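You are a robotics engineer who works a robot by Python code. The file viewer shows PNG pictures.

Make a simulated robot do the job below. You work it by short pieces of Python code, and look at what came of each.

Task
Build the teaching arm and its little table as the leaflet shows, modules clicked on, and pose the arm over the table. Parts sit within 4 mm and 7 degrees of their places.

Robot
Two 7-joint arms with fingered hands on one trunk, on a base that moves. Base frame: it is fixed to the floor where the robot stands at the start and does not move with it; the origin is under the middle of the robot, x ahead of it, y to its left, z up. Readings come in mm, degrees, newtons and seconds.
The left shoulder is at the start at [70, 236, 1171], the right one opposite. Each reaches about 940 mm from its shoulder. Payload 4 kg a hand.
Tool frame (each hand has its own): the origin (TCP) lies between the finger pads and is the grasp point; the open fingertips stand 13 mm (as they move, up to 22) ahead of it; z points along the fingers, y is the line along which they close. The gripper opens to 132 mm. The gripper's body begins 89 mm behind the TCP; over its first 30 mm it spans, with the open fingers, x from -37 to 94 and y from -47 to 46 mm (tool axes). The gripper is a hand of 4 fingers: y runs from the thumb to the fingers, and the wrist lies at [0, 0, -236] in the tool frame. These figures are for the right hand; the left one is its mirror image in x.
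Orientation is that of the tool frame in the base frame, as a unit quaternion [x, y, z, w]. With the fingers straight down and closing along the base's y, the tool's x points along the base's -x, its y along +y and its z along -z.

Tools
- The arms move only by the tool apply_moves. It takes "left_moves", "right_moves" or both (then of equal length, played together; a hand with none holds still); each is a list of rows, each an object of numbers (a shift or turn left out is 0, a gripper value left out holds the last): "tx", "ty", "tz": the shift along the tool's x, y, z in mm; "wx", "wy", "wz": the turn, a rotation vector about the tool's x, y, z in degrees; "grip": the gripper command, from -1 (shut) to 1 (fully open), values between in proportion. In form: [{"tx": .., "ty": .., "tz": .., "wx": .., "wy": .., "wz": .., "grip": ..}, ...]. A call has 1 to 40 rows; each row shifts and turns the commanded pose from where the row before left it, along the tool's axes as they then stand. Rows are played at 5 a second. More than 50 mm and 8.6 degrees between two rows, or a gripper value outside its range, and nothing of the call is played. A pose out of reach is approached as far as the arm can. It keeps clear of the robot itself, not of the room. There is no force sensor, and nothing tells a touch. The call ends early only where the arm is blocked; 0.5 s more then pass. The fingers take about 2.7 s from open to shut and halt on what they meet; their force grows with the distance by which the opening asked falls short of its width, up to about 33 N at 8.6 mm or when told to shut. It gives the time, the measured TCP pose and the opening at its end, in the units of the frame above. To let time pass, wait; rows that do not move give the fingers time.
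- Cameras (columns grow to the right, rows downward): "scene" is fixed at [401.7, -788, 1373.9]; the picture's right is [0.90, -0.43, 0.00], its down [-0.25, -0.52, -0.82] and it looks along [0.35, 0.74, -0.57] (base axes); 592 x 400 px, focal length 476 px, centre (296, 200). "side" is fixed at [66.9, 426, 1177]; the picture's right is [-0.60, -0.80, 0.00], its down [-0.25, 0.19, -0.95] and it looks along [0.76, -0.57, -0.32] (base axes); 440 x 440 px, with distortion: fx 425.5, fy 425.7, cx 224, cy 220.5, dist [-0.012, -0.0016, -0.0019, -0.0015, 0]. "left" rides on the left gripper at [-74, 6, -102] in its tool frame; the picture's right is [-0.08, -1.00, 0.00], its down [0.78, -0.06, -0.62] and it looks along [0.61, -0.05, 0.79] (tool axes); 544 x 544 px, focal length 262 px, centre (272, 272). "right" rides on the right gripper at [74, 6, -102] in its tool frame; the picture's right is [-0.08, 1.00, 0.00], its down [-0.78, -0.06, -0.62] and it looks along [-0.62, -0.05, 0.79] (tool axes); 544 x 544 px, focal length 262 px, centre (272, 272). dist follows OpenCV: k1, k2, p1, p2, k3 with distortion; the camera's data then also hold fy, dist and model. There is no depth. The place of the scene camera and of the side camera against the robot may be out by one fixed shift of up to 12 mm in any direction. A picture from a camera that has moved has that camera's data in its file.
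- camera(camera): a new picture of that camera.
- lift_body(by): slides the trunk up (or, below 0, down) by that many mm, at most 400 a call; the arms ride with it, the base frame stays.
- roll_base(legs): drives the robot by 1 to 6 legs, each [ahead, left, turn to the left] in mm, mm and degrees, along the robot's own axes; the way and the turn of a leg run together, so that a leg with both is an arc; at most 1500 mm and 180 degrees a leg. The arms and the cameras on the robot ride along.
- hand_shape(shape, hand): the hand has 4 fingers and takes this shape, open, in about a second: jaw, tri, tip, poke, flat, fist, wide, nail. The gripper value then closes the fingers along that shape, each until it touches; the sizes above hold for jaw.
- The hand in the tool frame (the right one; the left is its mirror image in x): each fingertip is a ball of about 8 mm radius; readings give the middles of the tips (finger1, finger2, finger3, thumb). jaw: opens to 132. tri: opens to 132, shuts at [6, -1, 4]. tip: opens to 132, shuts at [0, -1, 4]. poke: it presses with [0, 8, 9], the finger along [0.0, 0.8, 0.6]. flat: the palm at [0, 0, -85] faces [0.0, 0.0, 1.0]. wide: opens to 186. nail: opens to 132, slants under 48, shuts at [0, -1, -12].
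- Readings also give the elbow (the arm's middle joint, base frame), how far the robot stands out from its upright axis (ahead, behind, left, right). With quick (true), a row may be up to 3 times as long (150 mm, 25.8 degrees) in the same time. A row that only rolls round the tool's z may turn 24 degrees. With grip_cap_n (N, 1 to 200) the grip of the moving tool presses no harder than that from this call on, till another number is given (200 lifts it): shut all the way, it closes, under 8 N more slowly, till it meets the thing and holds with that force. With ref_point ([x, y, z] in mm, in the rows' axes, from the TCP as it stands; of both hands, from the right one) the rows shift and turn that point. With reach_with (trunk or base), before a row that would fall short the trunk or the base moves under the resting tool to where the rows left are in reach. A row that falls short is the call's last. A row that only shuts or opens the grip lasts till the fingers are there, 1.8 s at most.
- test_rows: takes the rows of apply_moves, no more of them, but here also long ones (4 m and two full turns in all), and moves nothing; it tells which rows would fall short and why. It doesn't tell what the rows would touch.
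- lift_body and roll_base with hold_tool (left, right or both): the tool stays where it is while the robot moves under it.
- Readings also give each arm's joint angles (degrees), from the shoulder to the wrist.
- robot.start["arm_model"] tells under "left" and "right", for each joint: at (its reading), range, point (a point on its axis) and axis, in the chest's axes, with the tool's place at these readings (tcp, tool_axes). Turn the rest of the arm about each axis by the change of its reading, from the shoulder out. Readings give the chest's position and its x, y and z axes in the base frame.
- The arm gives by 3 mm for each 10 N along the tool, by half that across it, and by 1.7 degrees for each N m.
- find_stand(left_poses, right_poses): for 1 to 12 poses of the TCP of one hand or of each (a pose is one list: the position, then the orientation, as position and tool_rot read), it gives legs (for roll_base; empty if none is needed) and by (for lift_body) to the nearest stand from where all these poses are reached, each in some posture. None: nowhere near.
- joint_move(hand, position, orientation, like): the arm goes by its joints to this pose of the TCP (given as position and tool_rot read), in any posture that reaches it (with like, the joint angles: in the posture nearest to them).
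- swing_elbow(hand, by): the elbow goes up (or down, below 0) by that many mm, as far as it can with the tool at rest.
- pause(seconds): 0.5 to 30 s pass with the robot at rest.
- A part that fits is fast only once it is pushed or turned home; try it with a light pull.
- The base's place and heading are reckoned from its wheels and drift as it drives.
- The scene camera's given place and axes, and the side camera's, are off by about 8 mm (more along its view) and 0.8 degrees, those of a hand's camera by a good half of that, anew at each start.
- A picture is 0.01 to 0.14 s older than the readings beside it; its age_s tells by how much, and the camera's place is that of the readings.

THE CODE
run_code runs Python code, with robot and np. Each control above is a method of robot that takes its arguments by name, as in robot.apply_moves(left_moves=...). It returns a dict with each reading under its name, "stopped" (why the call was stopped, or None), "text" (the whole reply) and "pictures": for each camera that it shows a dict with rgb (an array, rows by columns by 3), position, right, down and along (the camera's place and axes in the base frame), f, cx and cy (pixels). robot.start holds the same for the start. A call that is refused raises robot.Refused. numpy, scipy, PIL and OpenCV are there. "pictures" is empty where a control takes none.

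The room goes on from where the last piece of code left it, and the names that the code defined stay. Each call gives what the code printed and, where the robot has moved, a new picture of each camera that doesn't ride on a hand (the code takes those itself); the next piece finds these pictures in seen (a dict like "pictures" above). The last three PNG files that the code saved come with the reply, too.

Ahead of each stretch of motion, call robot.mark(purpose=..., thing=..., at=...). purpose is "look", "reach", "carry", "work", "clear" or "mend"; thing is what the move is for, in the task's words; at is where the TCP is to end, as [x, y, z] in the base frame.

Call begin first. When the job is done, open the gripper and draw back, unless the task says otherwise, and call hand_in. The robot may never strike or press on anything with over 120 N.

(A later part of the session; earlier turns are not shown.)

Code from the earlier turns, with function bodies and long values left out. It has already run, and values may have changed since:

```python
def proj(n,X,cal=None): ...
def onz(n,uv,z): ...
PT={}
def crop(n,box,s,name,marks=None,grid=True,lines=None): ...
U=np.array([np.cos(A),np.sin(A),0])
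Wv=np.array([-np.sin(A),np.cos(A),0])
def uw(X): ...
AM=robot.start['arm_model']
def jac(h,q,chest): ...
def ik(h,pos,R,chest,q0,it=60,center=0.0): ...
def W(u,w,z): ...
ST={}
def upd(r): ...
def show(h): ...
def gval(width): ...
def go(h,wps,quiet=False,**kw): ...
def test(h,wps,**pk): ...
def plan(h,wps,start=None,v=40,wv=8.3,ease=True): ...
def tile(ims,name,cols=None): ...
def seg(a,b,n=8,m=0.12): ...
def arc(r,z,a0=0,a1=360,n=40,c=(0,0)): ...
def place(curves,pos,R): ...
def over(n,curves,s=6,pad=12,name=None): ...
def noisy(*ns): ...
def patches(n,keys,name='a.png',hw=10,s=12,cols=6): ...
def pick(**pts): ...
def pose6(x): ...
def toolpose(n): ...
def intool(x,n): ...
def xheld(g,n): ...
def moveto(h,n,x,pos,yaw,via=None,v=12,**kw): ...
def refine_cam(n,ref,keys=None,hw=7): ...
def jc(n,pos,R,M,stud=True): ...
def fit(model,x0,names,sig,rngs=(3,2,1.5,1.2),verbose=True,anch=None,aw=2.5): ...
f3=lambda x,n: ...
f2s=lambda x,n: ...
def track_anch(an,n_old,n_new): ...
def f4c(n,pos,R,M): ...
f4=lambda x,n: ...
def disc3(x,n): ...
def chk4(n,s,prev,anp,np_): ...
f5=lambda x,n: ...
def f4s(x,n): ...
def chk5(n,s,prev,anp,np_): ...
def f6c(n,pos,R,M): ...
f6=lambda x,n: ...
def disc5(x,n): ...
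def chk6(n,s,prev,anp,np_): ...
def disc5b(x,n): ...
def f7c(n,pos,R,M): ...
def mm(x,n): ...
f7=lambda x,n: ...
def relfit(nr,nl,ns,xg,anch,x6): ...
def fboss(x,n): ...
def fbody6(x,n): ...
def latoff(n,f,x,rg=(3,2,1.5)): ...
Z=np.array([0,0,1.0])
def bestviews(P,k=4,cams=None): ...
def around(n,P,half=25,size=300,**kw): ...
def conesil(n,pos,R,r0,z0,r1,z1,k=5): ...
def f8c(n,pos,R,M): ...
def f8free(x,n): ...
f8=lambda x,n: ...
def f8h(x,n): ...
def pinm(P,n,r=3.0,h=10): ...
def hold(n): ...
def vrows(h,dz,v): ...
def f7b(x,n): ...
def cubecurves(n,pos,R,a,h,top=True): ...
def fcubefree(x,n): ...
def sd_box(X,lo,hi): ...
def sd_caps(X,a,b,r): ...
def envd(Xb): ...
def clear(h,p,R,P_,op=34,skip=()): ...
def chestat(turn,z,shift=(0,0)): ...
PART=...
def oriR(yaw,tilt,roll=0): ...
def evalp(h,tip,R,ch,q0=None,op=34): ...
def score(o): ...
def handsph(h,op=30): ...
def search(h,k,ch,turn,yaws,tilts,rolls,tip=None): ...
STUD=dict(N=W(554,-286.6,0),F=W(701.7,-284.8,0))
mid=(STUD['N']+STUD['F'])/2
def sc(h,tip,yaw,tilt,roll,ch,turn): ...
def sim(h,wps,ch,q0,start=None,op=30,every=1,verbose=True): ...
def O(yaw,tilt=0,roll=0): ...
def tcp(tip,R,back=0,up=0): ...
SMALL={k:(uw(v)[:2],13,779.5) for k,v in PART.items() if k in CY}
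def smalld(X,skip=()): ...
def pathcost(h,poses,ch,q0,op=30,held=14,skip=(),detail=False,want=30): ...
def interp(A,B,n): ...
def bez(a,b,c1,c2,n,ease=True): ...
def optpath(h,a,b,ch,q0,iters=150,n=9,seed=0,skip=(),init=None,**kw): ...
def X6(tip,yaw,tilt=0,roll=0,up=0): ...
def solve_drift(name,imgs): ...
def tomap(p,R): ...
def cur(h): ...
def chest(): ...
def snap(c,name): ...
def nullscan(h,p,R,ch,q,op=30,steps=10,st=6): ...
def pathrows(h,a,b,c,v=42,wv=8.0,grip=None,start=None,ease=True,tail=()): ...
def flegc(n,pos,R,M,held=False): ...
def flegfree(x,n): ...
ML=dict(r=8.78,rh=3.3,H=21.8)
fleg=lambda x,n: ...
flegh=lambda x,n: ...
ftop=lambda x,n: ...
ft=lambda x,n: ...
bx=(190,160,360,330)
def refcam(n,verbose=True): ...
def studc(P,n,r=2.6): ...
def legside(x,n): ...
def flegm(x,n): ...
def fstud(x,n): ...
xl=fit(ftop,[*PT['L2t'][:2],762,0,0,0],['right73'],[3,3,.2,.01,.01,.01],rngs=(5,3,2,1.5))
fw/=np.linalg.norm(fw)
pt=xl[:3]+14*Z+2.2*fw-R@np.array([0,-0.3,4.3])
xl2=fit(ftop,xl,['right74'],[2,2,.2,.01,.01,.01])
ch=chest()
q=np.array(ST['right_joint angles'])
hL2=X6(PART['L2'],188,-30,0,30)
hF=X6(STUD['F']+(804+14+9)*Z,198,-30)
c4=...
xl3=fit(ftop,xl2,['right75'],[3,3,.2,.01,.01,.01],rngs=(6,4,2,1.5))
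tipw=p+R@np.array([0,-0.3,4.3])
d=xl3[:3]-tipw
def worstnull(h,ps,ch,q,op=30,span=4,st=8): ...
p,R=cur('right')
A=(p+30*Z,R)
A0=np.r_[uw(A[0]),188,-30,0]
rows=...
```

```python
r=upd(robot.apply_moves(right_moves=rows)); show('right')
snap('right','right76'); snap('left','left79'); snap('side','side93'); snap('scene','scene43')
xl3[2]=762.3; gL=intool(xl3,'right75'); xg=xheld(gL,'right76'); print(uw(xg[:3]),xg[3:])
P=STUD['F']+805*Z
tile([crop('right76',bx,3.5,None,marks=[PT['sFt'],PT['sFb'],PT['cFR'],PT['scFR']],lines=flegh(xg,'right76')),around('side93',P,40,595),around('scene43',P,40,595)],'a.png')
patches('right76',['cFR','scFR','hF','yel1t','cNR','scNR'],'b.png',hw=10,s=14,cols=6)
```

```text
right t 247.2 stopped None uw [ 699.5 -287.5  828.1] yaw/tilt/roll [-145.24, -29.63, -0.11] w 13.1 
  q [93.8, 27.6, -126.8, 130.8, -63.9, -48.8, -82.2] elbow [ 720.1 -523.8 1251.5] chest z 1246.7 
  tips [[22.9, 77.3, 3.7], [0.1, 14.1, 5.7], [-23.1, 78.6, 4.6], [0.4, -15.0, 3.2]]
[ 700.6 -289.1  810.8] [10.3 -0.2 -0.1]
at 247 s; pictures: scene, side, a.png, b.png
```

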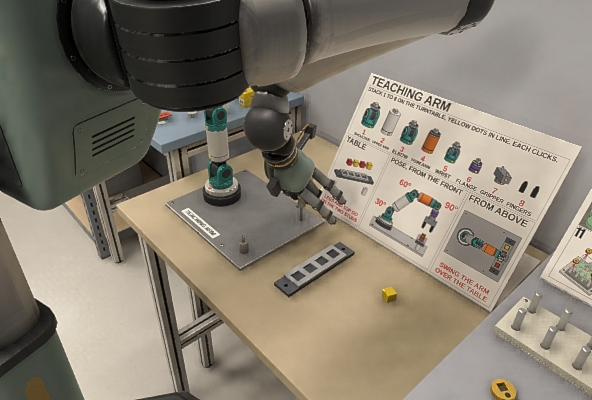

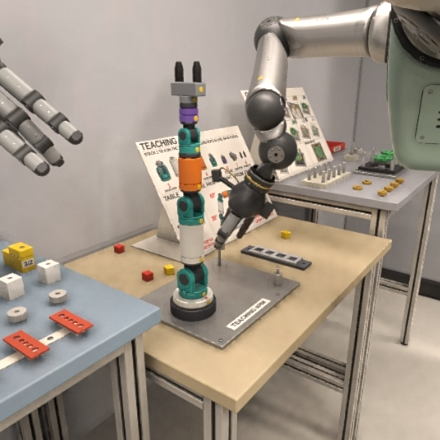

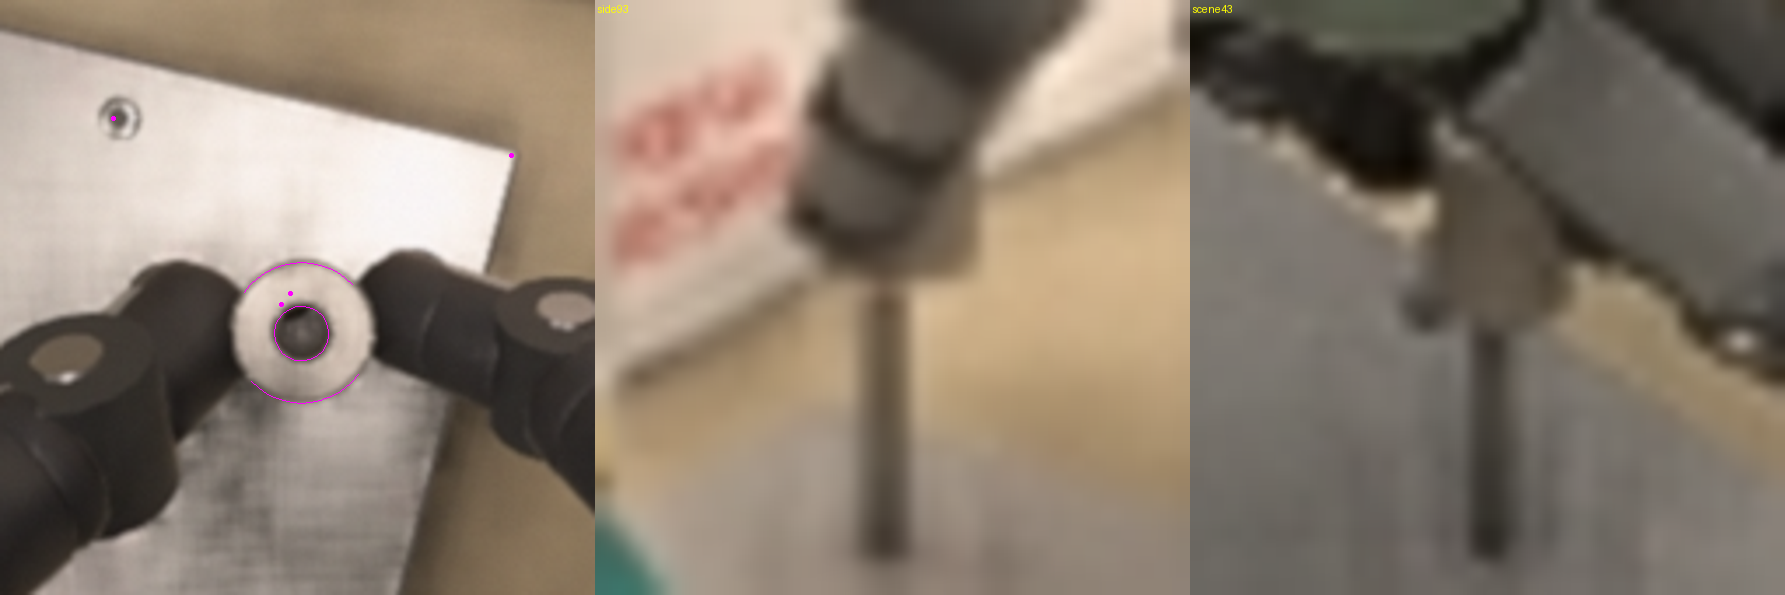

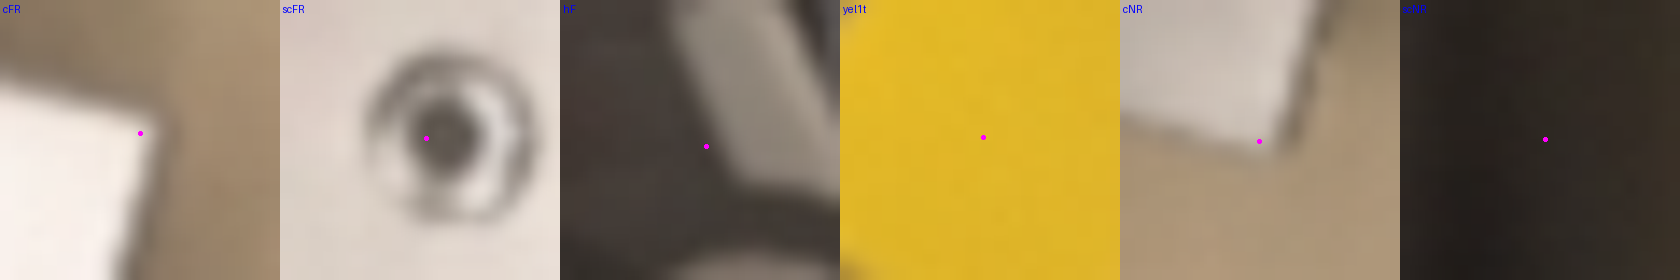

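```python
pick(cFR=(160,118),scFR=(447,137),cNR=(1277,153)); refcam('right76')
xg=xheld(gL,'right76')
xa=fit(flegh,np.r_[xg[:3],0,xg[4:]],['right76'],[1,1,.3,.01,.05,.05]); print(uw(xa[:3]-STUD['F']))
def bore(x,n): return place([arc(ML['rh'],0),arc(ML['rh'],22)],*pose6(x))
c=proj('right76',xa[:3]+22*Z).round().astype(int); bb=(c[0]-14,c[1]-14,c[0]+14,c[1]+14)
im=crop('right76',bb,16,None); from PIL import ImageOps
tile([ImageOps.autocontrast(im.point(lambda v:min(255,v*2))),crop('right76',bb,16,None,lines=bore(xa,'right76')+studc(STUD['F'],'right76',2.85)[2:])]+[over(n,legside(xa,n)+studc(STUD['F'],n),14,pad=6) for n in ['side93','scene43','left79']],'a.png',3)
```

```text
cam [-0.64, 0.2, 0.5, 0.04, -0.08, 0.03] {'cNR': 0.3, 'cFR': 0.8, 'scFR': 0.3}
fit [753.93, -75.08, 810.85, 0.0, -0.08, -0.13] sd [0.08, 0.07, 0.61, 0.01, 0.05, 0.05] rms 0.59 anch []
[ -1.1  -3.8 810.9]
at 247 s; pictures: a.png
```

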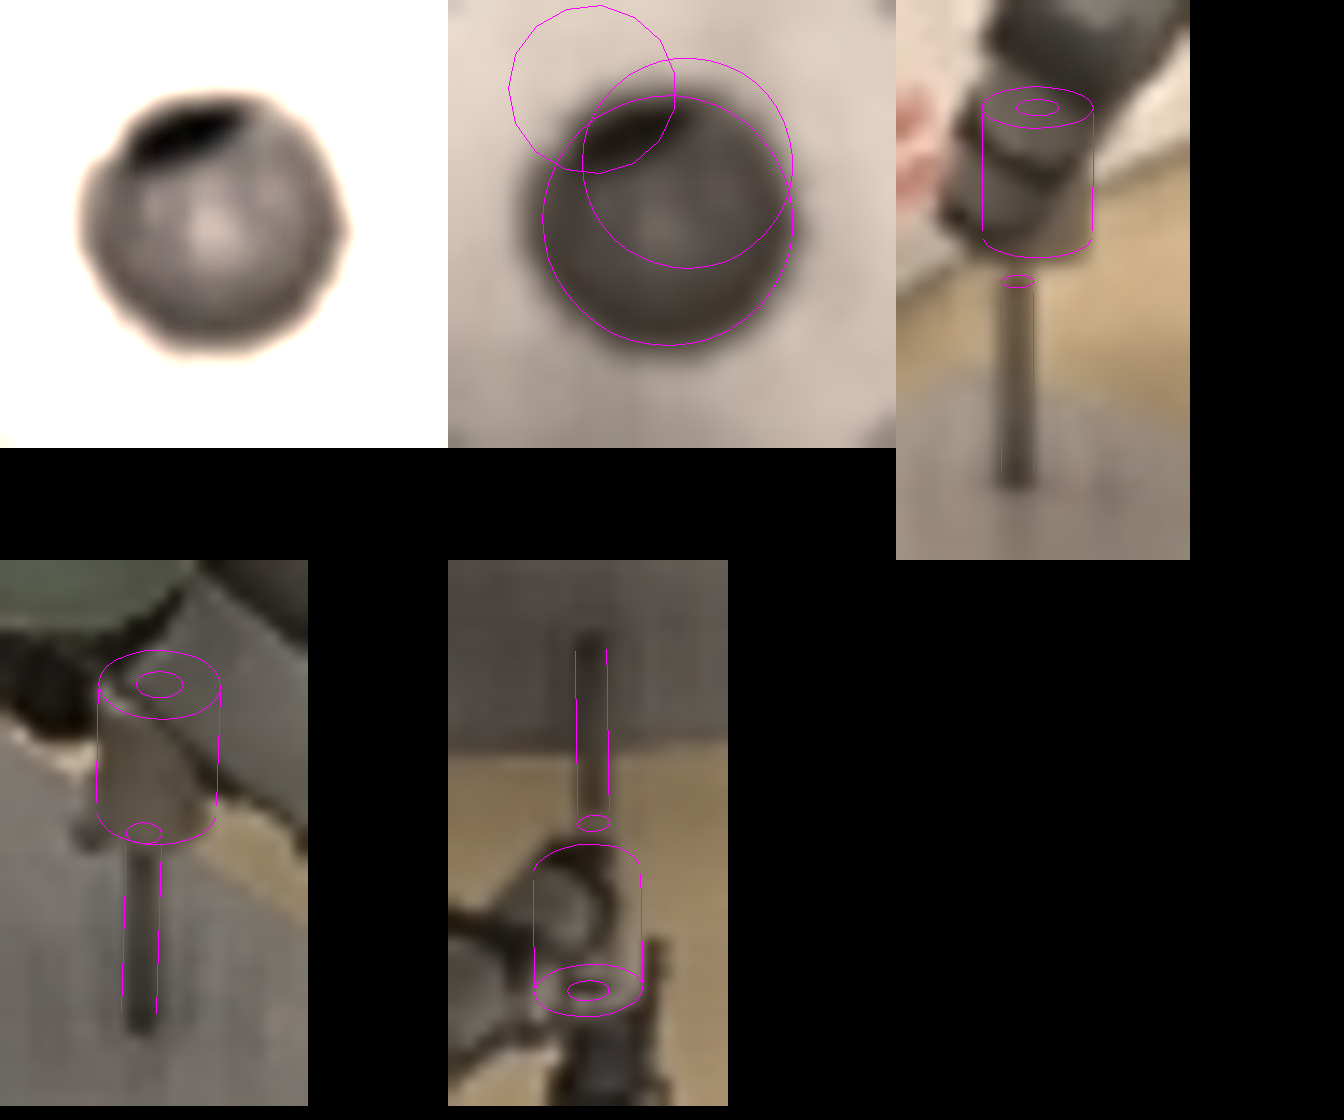

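```python
xh=xa.copy(); xh[2]=810.4; gL=intool(xh,'right76')
r=moveto('right','right76',xh,STUD['F']+806.8*Z,0,v=2.2); r=upd(robot.apply_moves(right_moves=hold(1)))
snap('right','right77'); snap('side','side94'); snap('scene','scene44')
noisy('right77'); refine_cam('right77','right76',['cFR','scFR','cNR'])
xg=xheld(gL,'right77'); xa=fit(flegh,np.r_[xg[:3],0,xg[4:]],['right77'],[1,1,.1,.01,.05,.05]); print(uw(xa[:3]-STUD['F']))
im=crop('right77',bb,16,None)
tile([ImageOps.autocontrast(im.point(lambda v:min(255,int(v*1.3)))),crop('right77',bb,16,None,lines=bore(xa,'right77')+studc(STUD['F'],'right77',2.85)[2:])]+[around(n,P,22,448) for n in ['side94','scene44']],'a.png',4)
```

```text
right t 248.3 stopped None uw [ 702.1 -283.8  826. ] yaw/tilt/roll [-145.33, -29.88, -0.18] w 13.1 
  q [93.3, 27.3, -126.6, 129.9, -63.3, -49.2, -82.9] elbow [ 719.1 -523.  1247.5] chest z 1246.7 
  tips [[22.9, 77.3, 3.7], [0.1, 14.1, 5.7], [-23.1, 78.6, 4.6], [0.4, -15.0, 3.2]]
cam 3 [-0.16, -0.02, 0.21, 0.07, -0.02, 0.04] res [0.3, 0.2, 0.2]
fit [755.38, -69.67, 806.74, -0.0, 0.3, -0.22] sd [0.07, 0.07, 0.1, 0.01, 0.05, 0.05] rms 0.57 anch []
[  1.8   1.  806.7]
at 249 s; pictures: scene, side, a.png
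```

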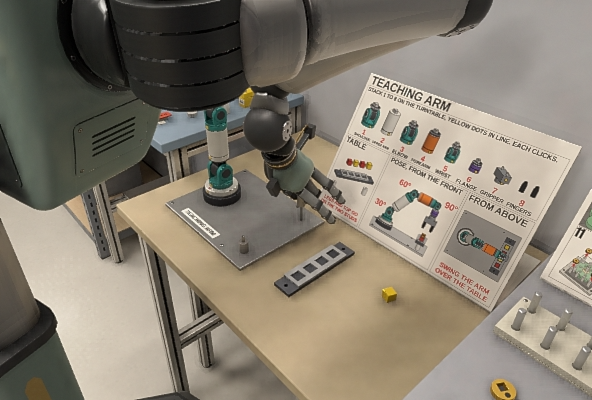

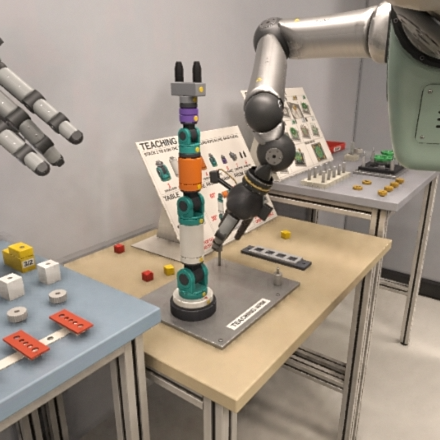

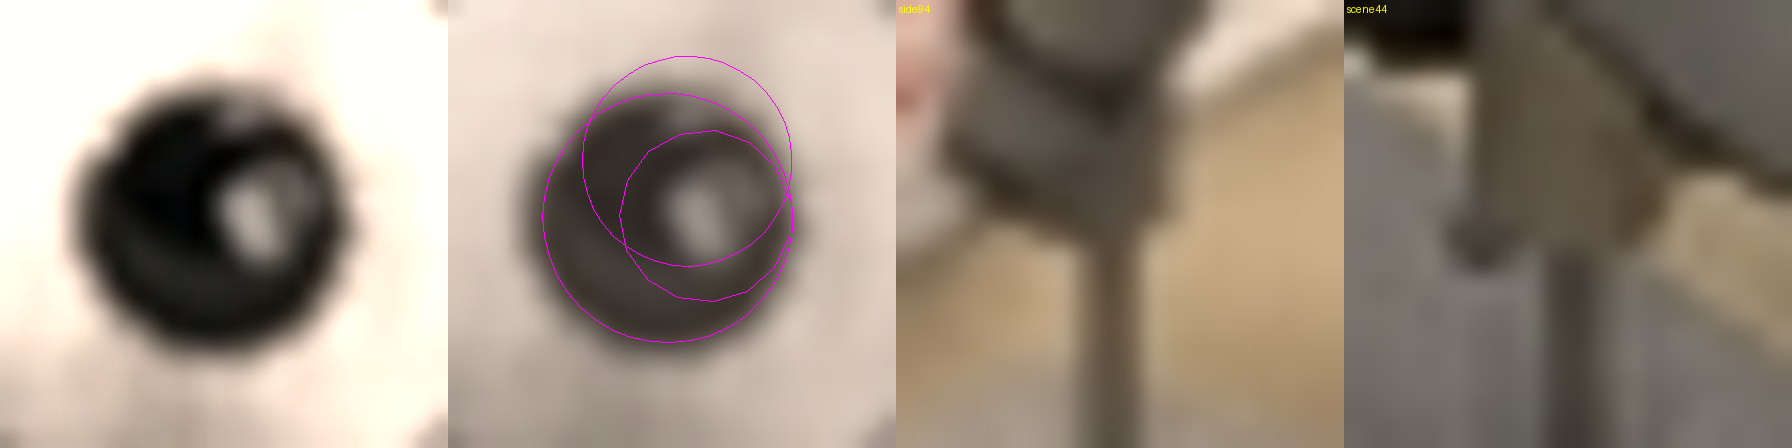

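```python
p,R=cur('right'); p0=p.copy()
r=upd(robot.apply_moves(right_moves=plan('right',[(p-1.4*U-1.3*Wv-1.2*Z,None,None,1.5)],ease=False)[0]+hold(1))); show('right')
snap('right','right78'); snap('side','side95'); snap('scene','scene45')
noisy('right78'); refine_cam('right78','right76',['cFR','scFR','cNR'])
xg=xheld(gL,'right78'); xa=fit(flegh,np.r_[xg[:3],0,xg[4:]],['right78'],[1,1,.1,.01,.05,.05]); print(uw(xa[:3]-STUD['F']))
im=crop('right78',bb,16,None)
tile([ImageOps.autocontrast(im.point(lambda v:min(255,int(v*1.3)))),crop('right78',bb,16,None,lines=bore(xa,'right78')+studc(STUD['F'],'right78',2.85)[2:])]+[around(n,P,22,448) for n in ['side95','scene45']],'a.png',4)
```

```text
right t 249.7 stopped None uw [ 700.7 -283.6  826. ] yaw/tilt/roll [-145.33, -29.88, -0.18] w 13.1 
  q [93.2, 27.4, -126.8, 130.0, -63.2, -49.4, -83.0] elbow [ 721.5 -524.  1248.3] chest z 1246.7 
  tips [[22.9, 77.3, 3.7], [0.1, 14.1, 5.7], [-23.1, 78.6, 4.6], [0.4, -15.0, 3.2]]
cam 3 [0.09, -0.18, 0.62, 0.16, 0.01, 0.07] res [0.2, 0.1, 0.4]
fit [754.83, -71.1, 806.88, -0.0, 0.33, -0.4] sd [0.07, 0.07, 0.11, 0.01, 0.05, 0.05] rms 0.56 anch []
[  0.9  -0.2 806.9]
at 250 s; pictures: scene, side, a.png
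```

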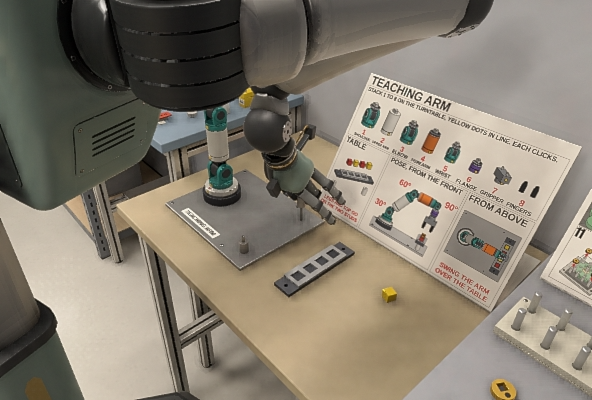

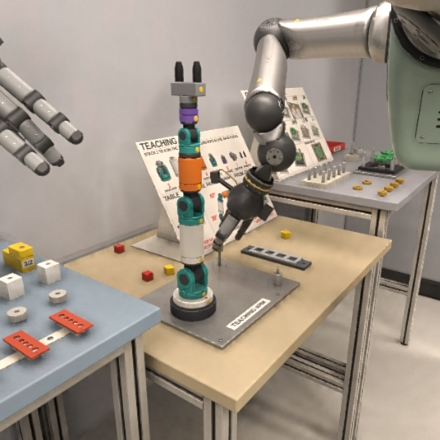

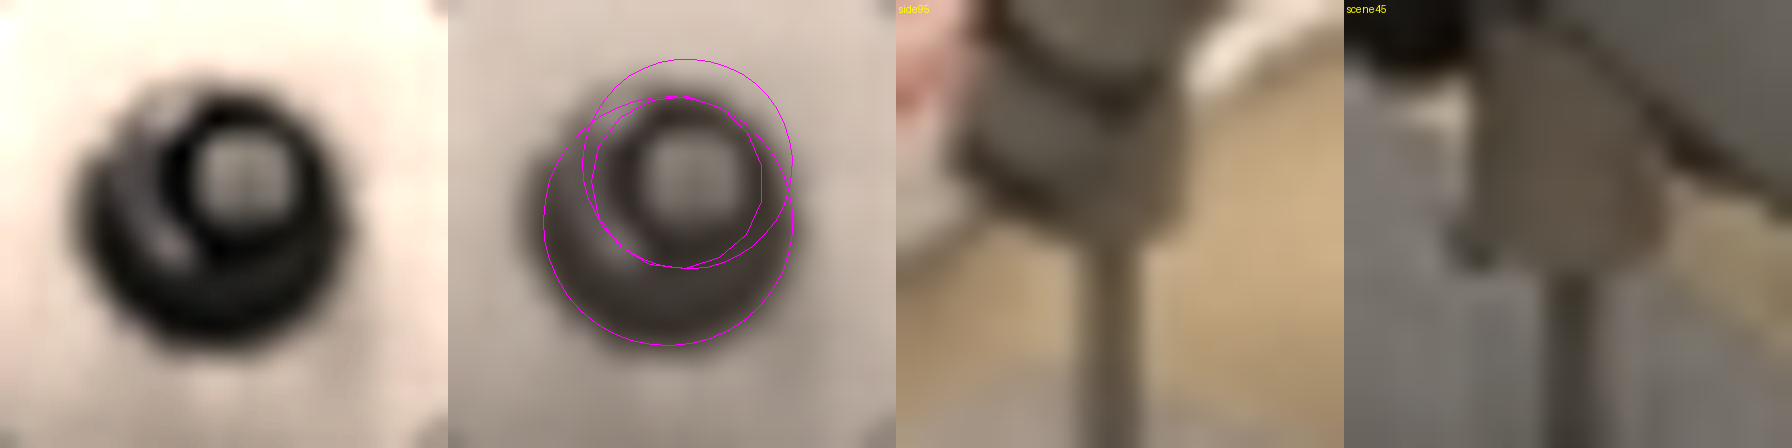

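```python
p,R=cur('right'); p0=p.copy()
rows=plan('right',[(p-0.2*U-0.4*Wv-1.5*Z,None,None,2),(p-0.2*U-0.4*Wv-11*Z,None,None,2.6)],ease=False)[0]+hold(1)
r=upd(robot.apply_moves(right_moves=rows)); show('right'); print(uw(cur('right')[0]-p0))
snap('right','right79'); snap('side','side96'); snap('scene','scene46')
tile([crop('right78',bx,2.6,None),crop('right79',bx,2.6,None)]+[around(n,P,25,450) for n in ['side96','scene46']],'b.png')
```

```text
right t 251.0 stopped None uw [ 699.9 -284.9  813.1] yaw/tilt/roll [-145.33, -29.88, -0.18] w 13.4 
  q [91.6, 27.3, -127.4, 128.7, -61.5, -50.8, -84.7] elbow [ 718.9 -522.1 1241.3] chest z 1246.7 
  tips [[22.9, 77.3, 3.7], [0.1, 14.1, 5.7], [-23.1, 78.6, 4.6], [0.4, -15.0, 3.2]]
[ -0.8  -1.2 -12.9]
at 251 s; pictures: scene, side, b.png
```

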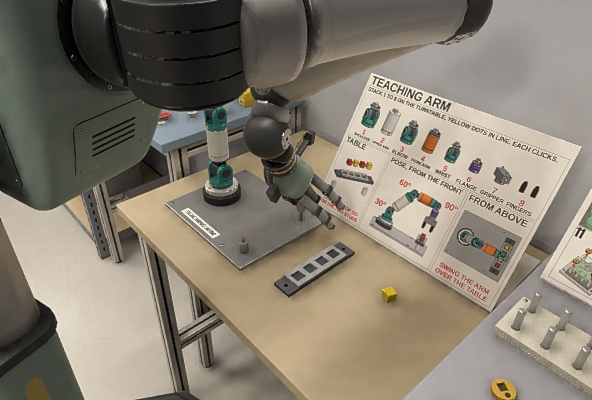

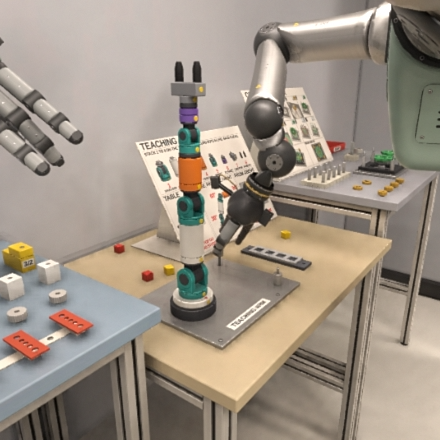

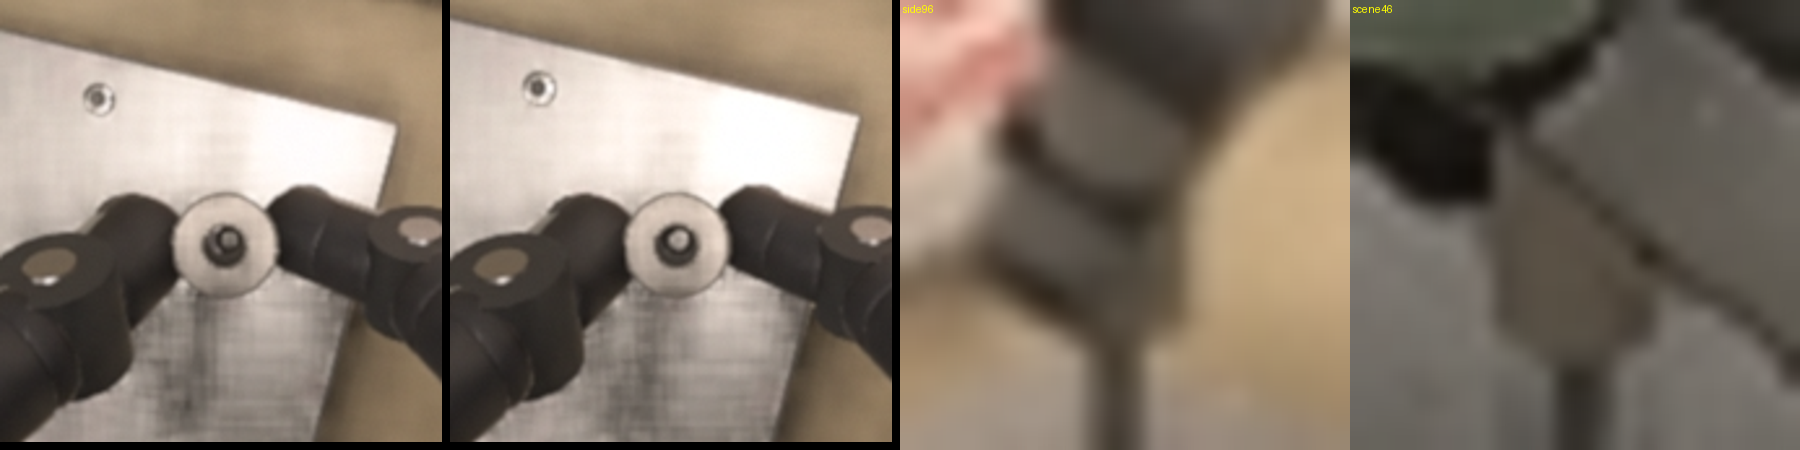

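```python
print(cur('right'))
```

```text
(array([752.2, -71.7, 813.1]), array([[ 0.7,  0.6,  0.4],
       [ 0.5, -0.8,  0.3],
       [ 0.5, -0. , -0.9]]))
at 251 s; pictures: none, as the robot has not moved
```

```python
p,R=cur('right'); print(ST['right_fingertips'])
robot.mark(purpose='carry',thing='table leg',at=(p-26.5*Z).round(1).tolist())
rows=vrows('right',-20,7)+vrows('right',-6.5,2.5)+hold(1)
r=upd(robot.apply_moves(right_moves=rows)); show('right')
snap('right','right80'); snap('left','left80'); snap('side','side97'); snap('scene','scene47')
F=np.array(STUD['F']) ; print(F)
Pf=W(701.7,-284.8,783)
tile([around(n,Pf,35,480) for n in ('right80','left80','side97','scene47')],'a.png',2)
```

```text
[[22.9, 77.3, 3.7], [0.1, 14.1, 5.7], [-23.1, 78.6, 4.6], [0.4, -15.0, 3.2]]
right t 252.5 stopped None uw [ 700.8 -283.2  788.1] yaw/tilt/roll [-145.46, -30.1, -0.14] w 13.4 
  q [85.2, 29.5, -125.9, 124.7, -57.5, -54.4, -92.7] elbow [ 715.8 -535.4 1211.8] chest z 1252.9 
  tips [[22.9, 77.3, 3.7], [0.1, 14.1, 5.7], [-23.1, 78.6, 4.6], [0.4, -15.0, 3.2]]
[753.9 -71.1   0. ]
at 253 s; pictures: scene, side, a.png
```

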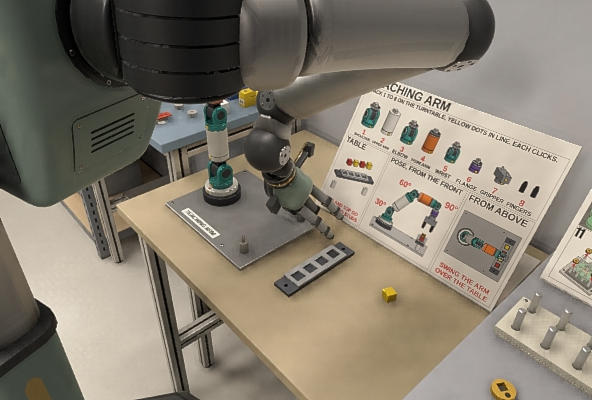

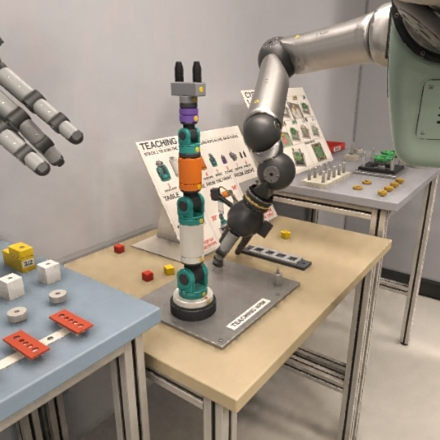

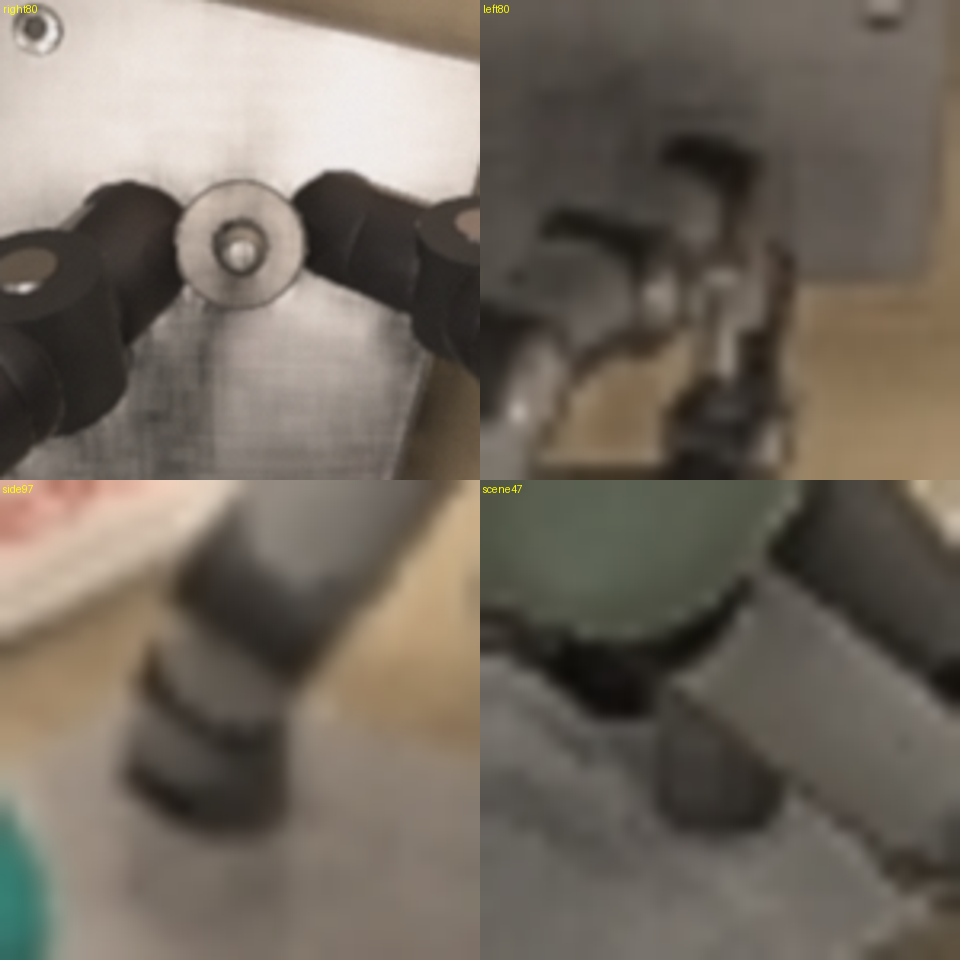

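```python
c=(PT['hN']+PT['hF'])/2
print(bestviews(c) if 0 else '')
crop('right80',(0,0,544,544),1.6,'a.png')
```

```text
at 253 s; pictures: a.png
```

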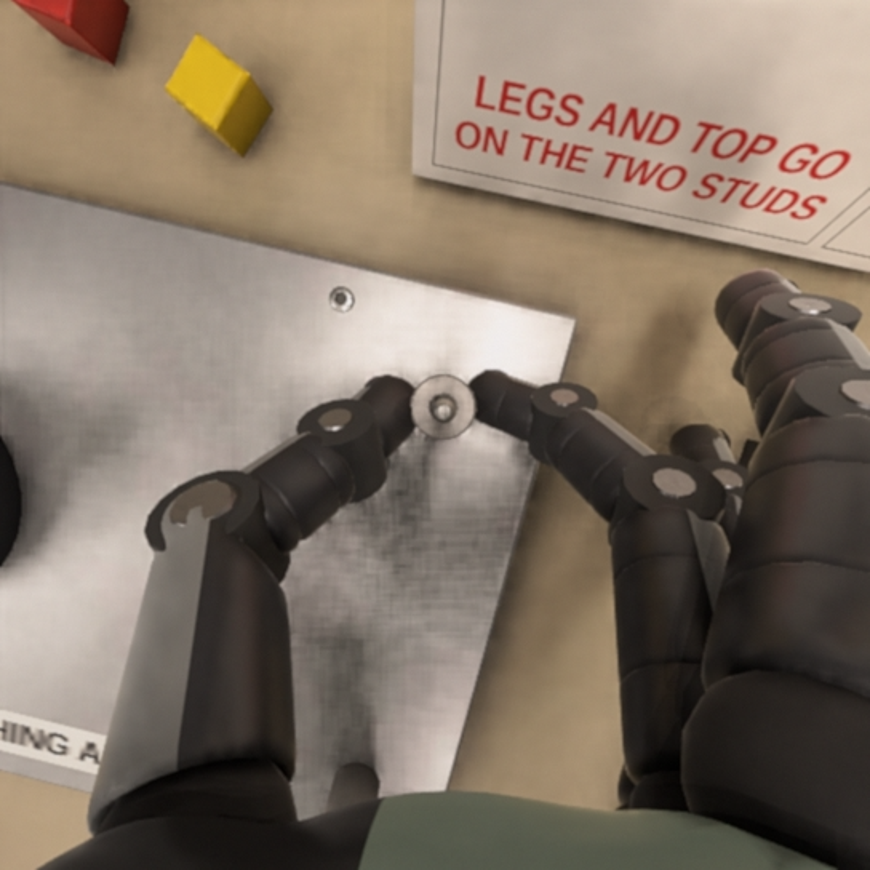

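```python
c=(PT['hN']+PT['hF'])/2
bv=bestviews(c,12); print(bv, uw(c), uw(PT['hN']), uw(PT['hF']))
tile([around(n,c,95,480) for s,n in bv],'a.png',4)
```

```text
[(np.float64(1.8), 'right80'), (np.float64(1.55), 'right79'), (np.float64(1.5), 'right1'), (np.float64(1.48), 'right11'), (np.float64(1.47), 'right12'), (np.float64(1.45), 'right78'), (np.float64(1.45), 'right77'), (np.float64(1.41), 'right76'), (np.float64(1.32), 'right2'), (np.float64(1.11), 'right20'), (np.float64(1.09), 'right19'), (np.float64(1.08), 'right10')] [ 629.6 -407.4  769.1] [ 555.8 -408.9  769.1] [ 703.3 -405.9  769.1]
at 253 s; pictures: a.png
```

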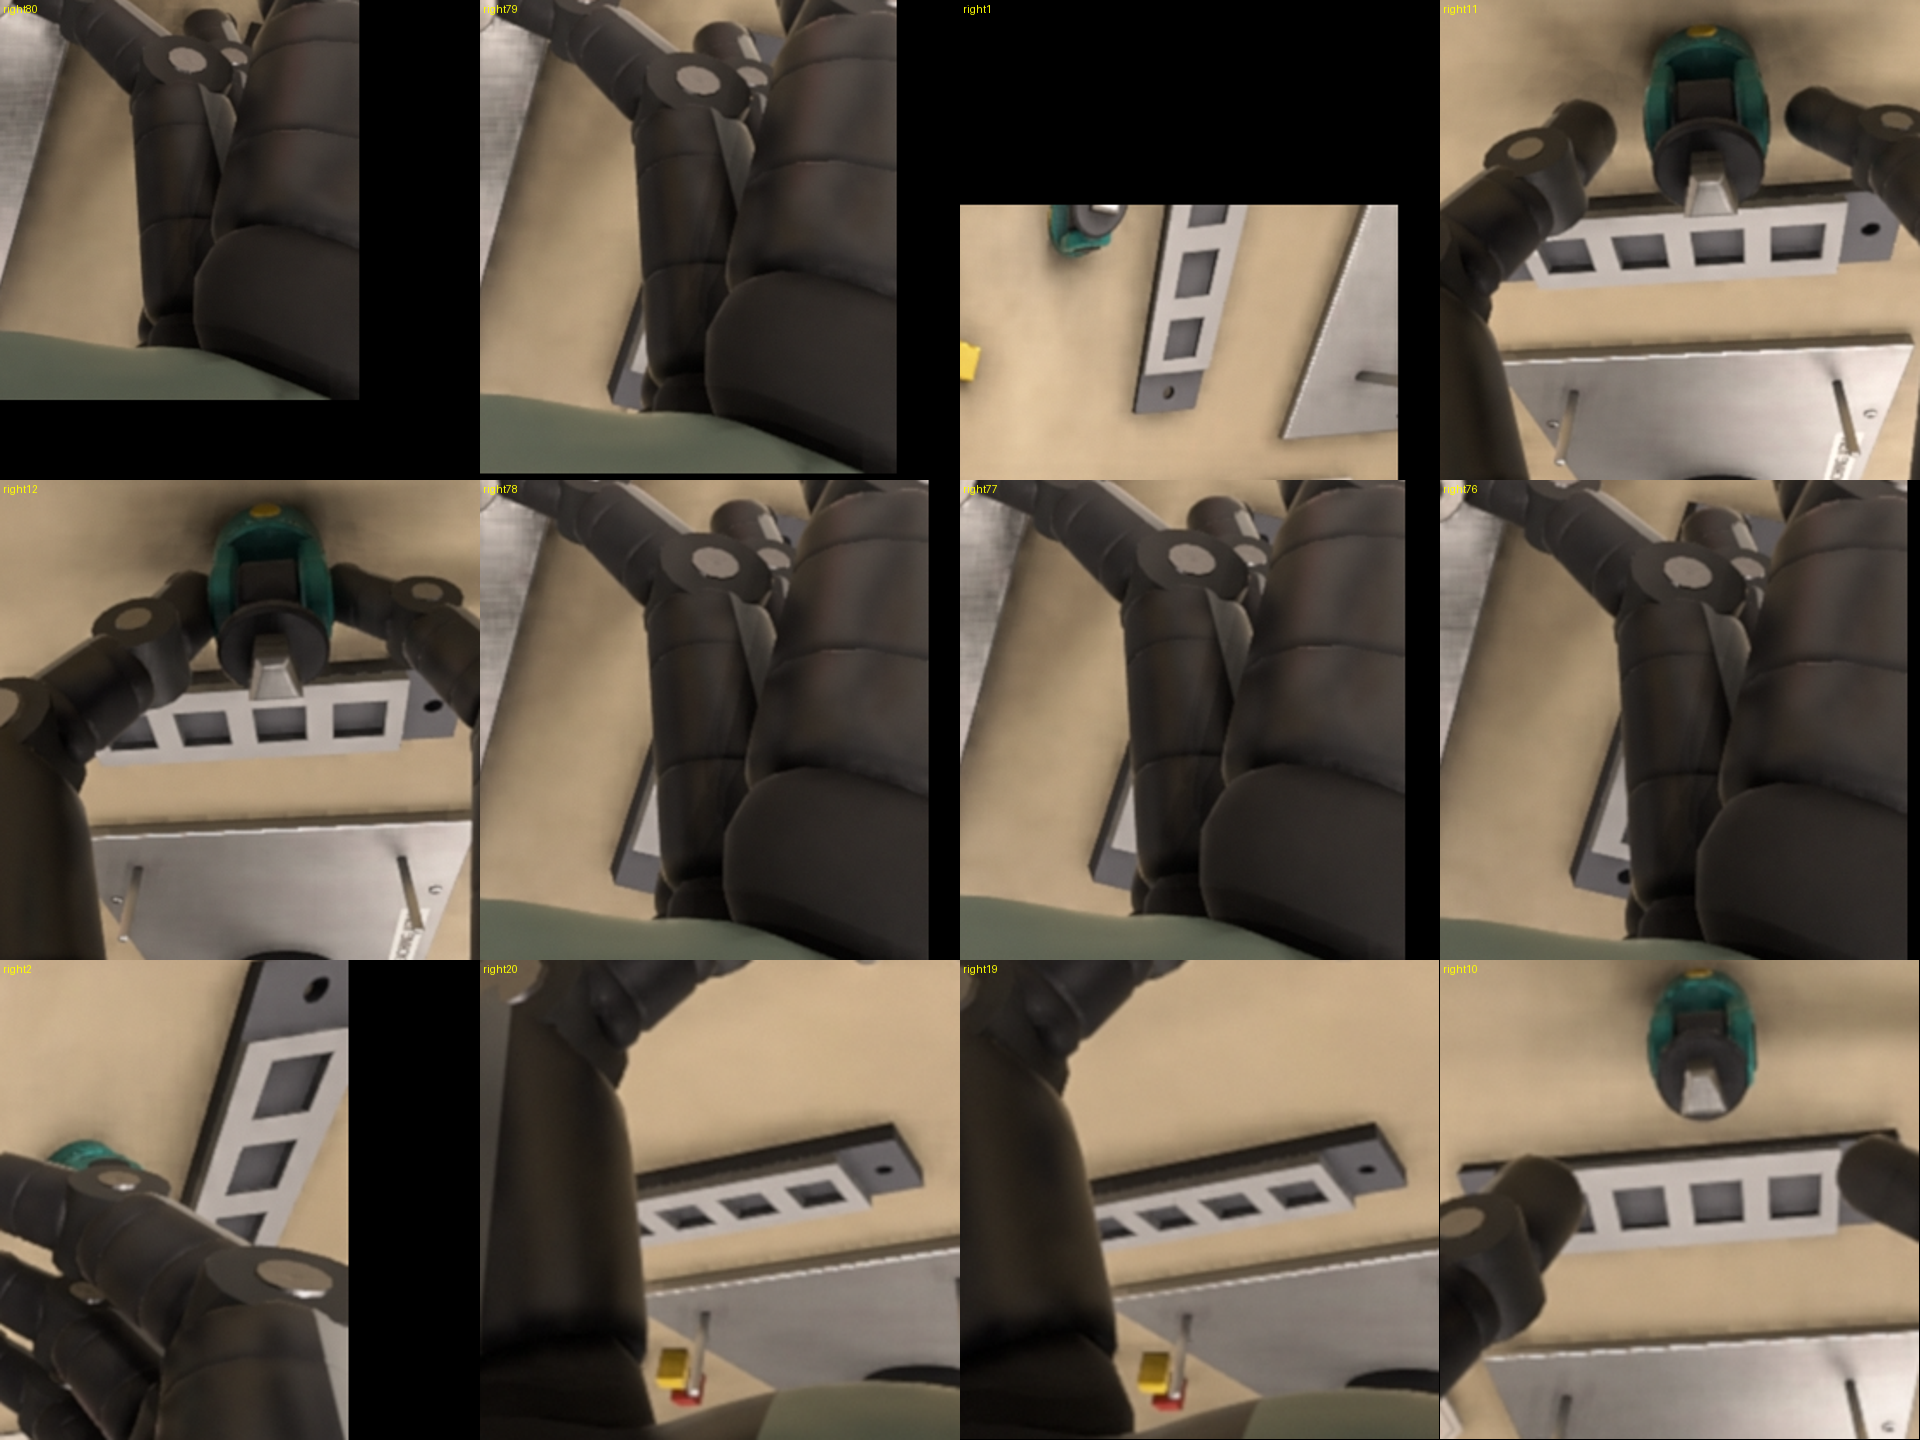

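```python
SMALL.pop('L2',None); SMALL['sF']=(SMALL['sF'][0],9,805)
ch=chest(); q0=np.array(ST['right_joint angles']); p,R=cur('right')
ctop=c.copy(); Rt=O(181.2,0)
ptop=tcp(np.r_[ctop[:2],771.0],Rt)
wps=[(p+42*Z,None,None,25),(ptop+55*Z,Rt,None,40)]
q1,_=sim('right',wps,ch,q0,op=50)
test('right',wps)
pm=tcp(np.r_[mid[:2],800.0],O(180.7,0))
q2,_=sim('right',[(ptop,Rt,None),(ptop+60*Z,Rt,None),(pm+30*Z,O(180.7,0),None),(pm,None,None)],ch,q1,start=(ptop+55*Z,Rt),op=50)
test('right',wps+[(ptop,Rt,None),(ptop+60*Z,Rt,None),(pm+30*Z,O(180.7,0),None),(pm,None,None)])
print(q1.round(),q2.round(),AM['right']['_lo'],AM['right']['_hi'])
```

```text
8 rows; err 0.0 qmin [85, 31, -121, 127, -73, -53, -90] qmax [87, 55, -111, 134, -64, -18, -85] 
    {'leaf': (45, 'hand16', 0), 'table': (28, 'hand8', 0)}
8 rows: every row is in reach
right fingertips at the last pose, as now bent (base frame): [[768.0, -274.0, 825.0], [726.0, -221.0, 824.0], [724.0, -289.0, 825.0], [717.0, -193.0, 826.0]]
9 rows; err 0.0 qmin [76, 30, -111, 121, -76, -25, -95] qmax [87, 56, -106, 134, -68, -13, -73] 
    {'table': (0, 'hand8', 1)}
16 rows: every row is in reach
right fingertips at the last pose, as now bent (base frame): [[729.0, -159.0, 799.0], [688.0, -105.0, 799.0], [686.0, -173.0, 800.0], [679.0, -78.0, 801.0]]
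[  86.   55. -111.  133.  -73.  -18.  -88.] [  84.   30. -111.  121.  -71.  -16.  -76.] [ -66.  -23. -147.    2.  -84. -115. -172.] [170. 147. 147. 144.  84. 115. 172.]
at 253 s; pictures: scene, side
```

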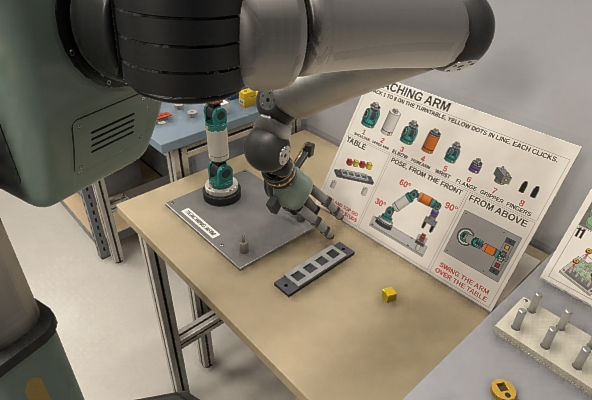

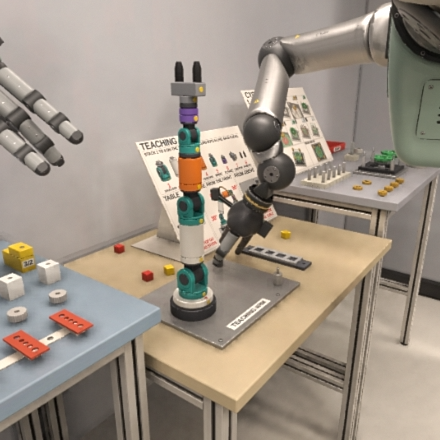

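```python
p,R=cur('right')
robot.mark(purpose='clear',thing='table leg',at=(p+42*Z).round(1).tolist())
r=upd(robot.apply_moves(right_moves=[dict(grip=gval(44))],grip_cap_n=25)); print(ST['right_gripper_width'])
robot.mark(purpose='reach',thing='table top',at=(ptop+50*Z).round(1).tolist())
rows,_=plan('right',[(p+36*Z,None,None,18),(p+48*Z+(ptop-p)*np.array([.12,.12,0]),O(196,-26.5),gval(70),30),(ptop+50*Z,Rt,gval(110),38)])
r=upd(robot.apply_moves(right_moves=rows))
r=upd(robot.hand_shape(shape='jaw',hand='right')); show('right')
snap('right','right81'); snap('left','left81'); snap('side','side98'); snap('scene','scene48')
crop('right81',(0,0,544,544),2,'a.png',marks=[PT['hN'],PT['hF'],PT['sNt'],PT['sFt']])
tile([around(n,W(701.7,-284.8,783),35,400) for n in ('left81','side98','scene48')],'b.png')
```

```text
43.5
right t 257.3 stopped None uw [ 630.2 -408.4  826. ] yaw/tilt/roll [-162.25, 0.19, 0.09] w 131.7 
  q [93.4, 51.9, -121.1, 133.5, -67.2, -17.5, -87.1] elbow [ 676.  -664.1 1250.8] chest z 1252.8 
  tips [[22.4, 74.3, 5.6], [-0.4, 73.7, 5.6], [-23.1, 74.7, 5.2], [-0.5, -75.3, 4.2]]
at 257 s; pictures: scene, side, a.png, b.png
```

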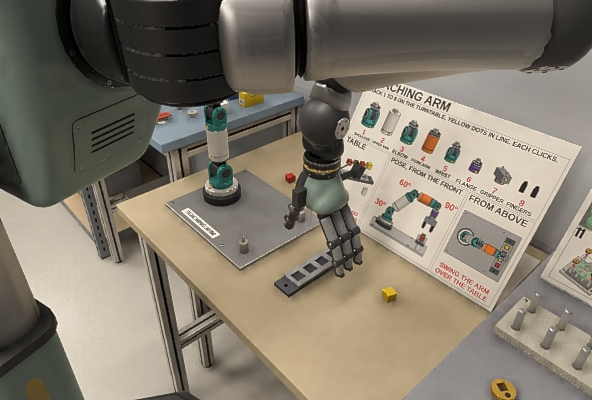

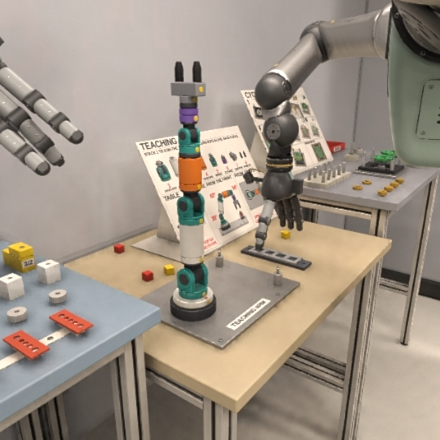

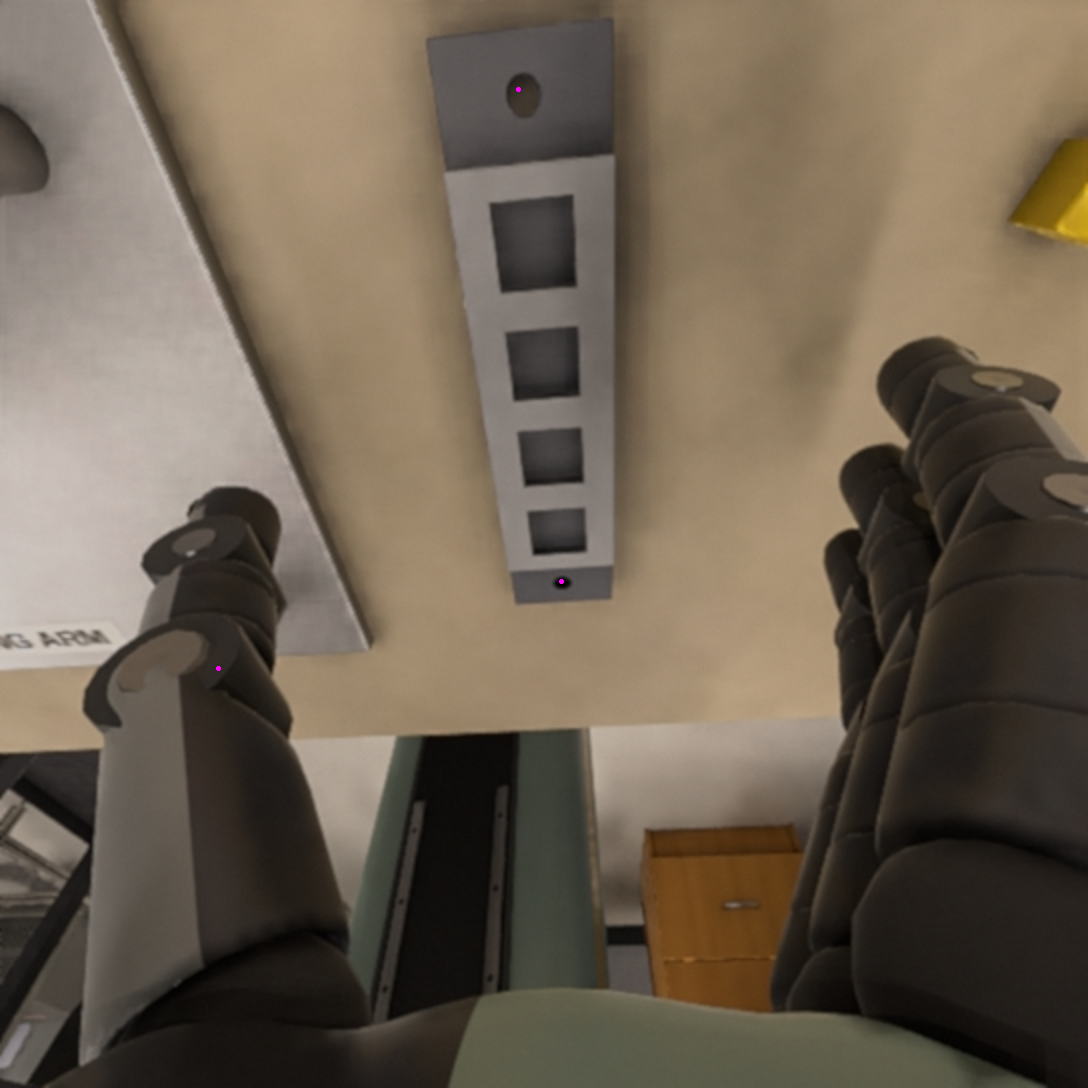

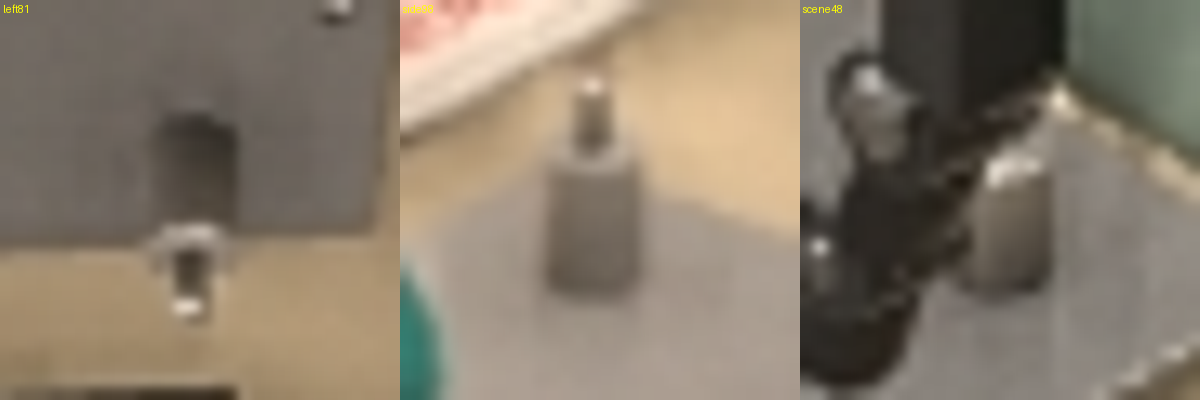

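```python
def rect(a,b,z,cx=0,n=(8,6)):
    return [seg([cx-a,b,z],[cx+a,b,z],n[0]),seg([cx-a,-b,z],[cx+a,-b,z],n[0]),seg([cx+a,-b,z],[cx+a,b,z],n[1]),seg([cx-a,-b,z],[cx-a,b,z],n[1])]
def topc(D,mask=None):
    L,B,H,r,F,fh,pa,pp=D   # half length, half width, hole pos, hole r, frame half, frame height, pocket half, pitch
    C=[arc(r,0,0,360,20,(H,0)),arc(r,0,0,360,16,(-H,0)),seg([L,-B,0],[L,B,0],8),seg([-L,-B,0],[-L,B,0],8)]
    for s in (1,-1):
        C+=[seg([F,s*B,0],[L,s*B,0],6),seg([-L,s*B,0],[-F-6,s*B,0],4),seg([-F,s*B,fh],[F,s*B,fh],20,0.03)]
    C+=[seg([F,-B,fh],[F,B,fh],8),seg([-F,-B,fh],[-F,B,fh],8)]
    for k in range(4): C+=rect(pa,pa,fh,(k-1.5)*pp,(6,6))
    return C
D0=[83.5,19.5,73.8,3.5,60,4.5,9.85,30]
ftopD=lambda x,n: place(topc(x[6:]),*pose6(x))
x0=np.r_[c[:2]+0.5*(-Wv[:2]),769,16.7+1.2,0,0,D0]
x=fit(ftopD,x0,['right81'],[2,2,.05,1,.05,.05,2,1,1,.5,2,1,.7,.7],rngs=(4,3,2,1.5,1.2))
print(uw(x[:3]),x[3]-16.7)
crop('right81',(180,0,340,320),4,'a.png',lines=ftopD(x,'right81')); xT=x.copy()
```

```text
fit [719.09, -210.26, 769.0, 17.63, 0.0, -0.03, 84.46, 19.85, 73.85, 3.74, 61.91, 4.63, 9.89, 29.93] sd [0.11, 0.04, 0.05, 0.04, 0.05, 0.06, 0.12, 0.05, 0.12, 0.05, 0.12, 0.25, 0.04, 0.07] rms 0.33 anch []
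[ 628.3 -408.   769. ] 0.9311390405841102
at 257 s; pictures: a.png
```

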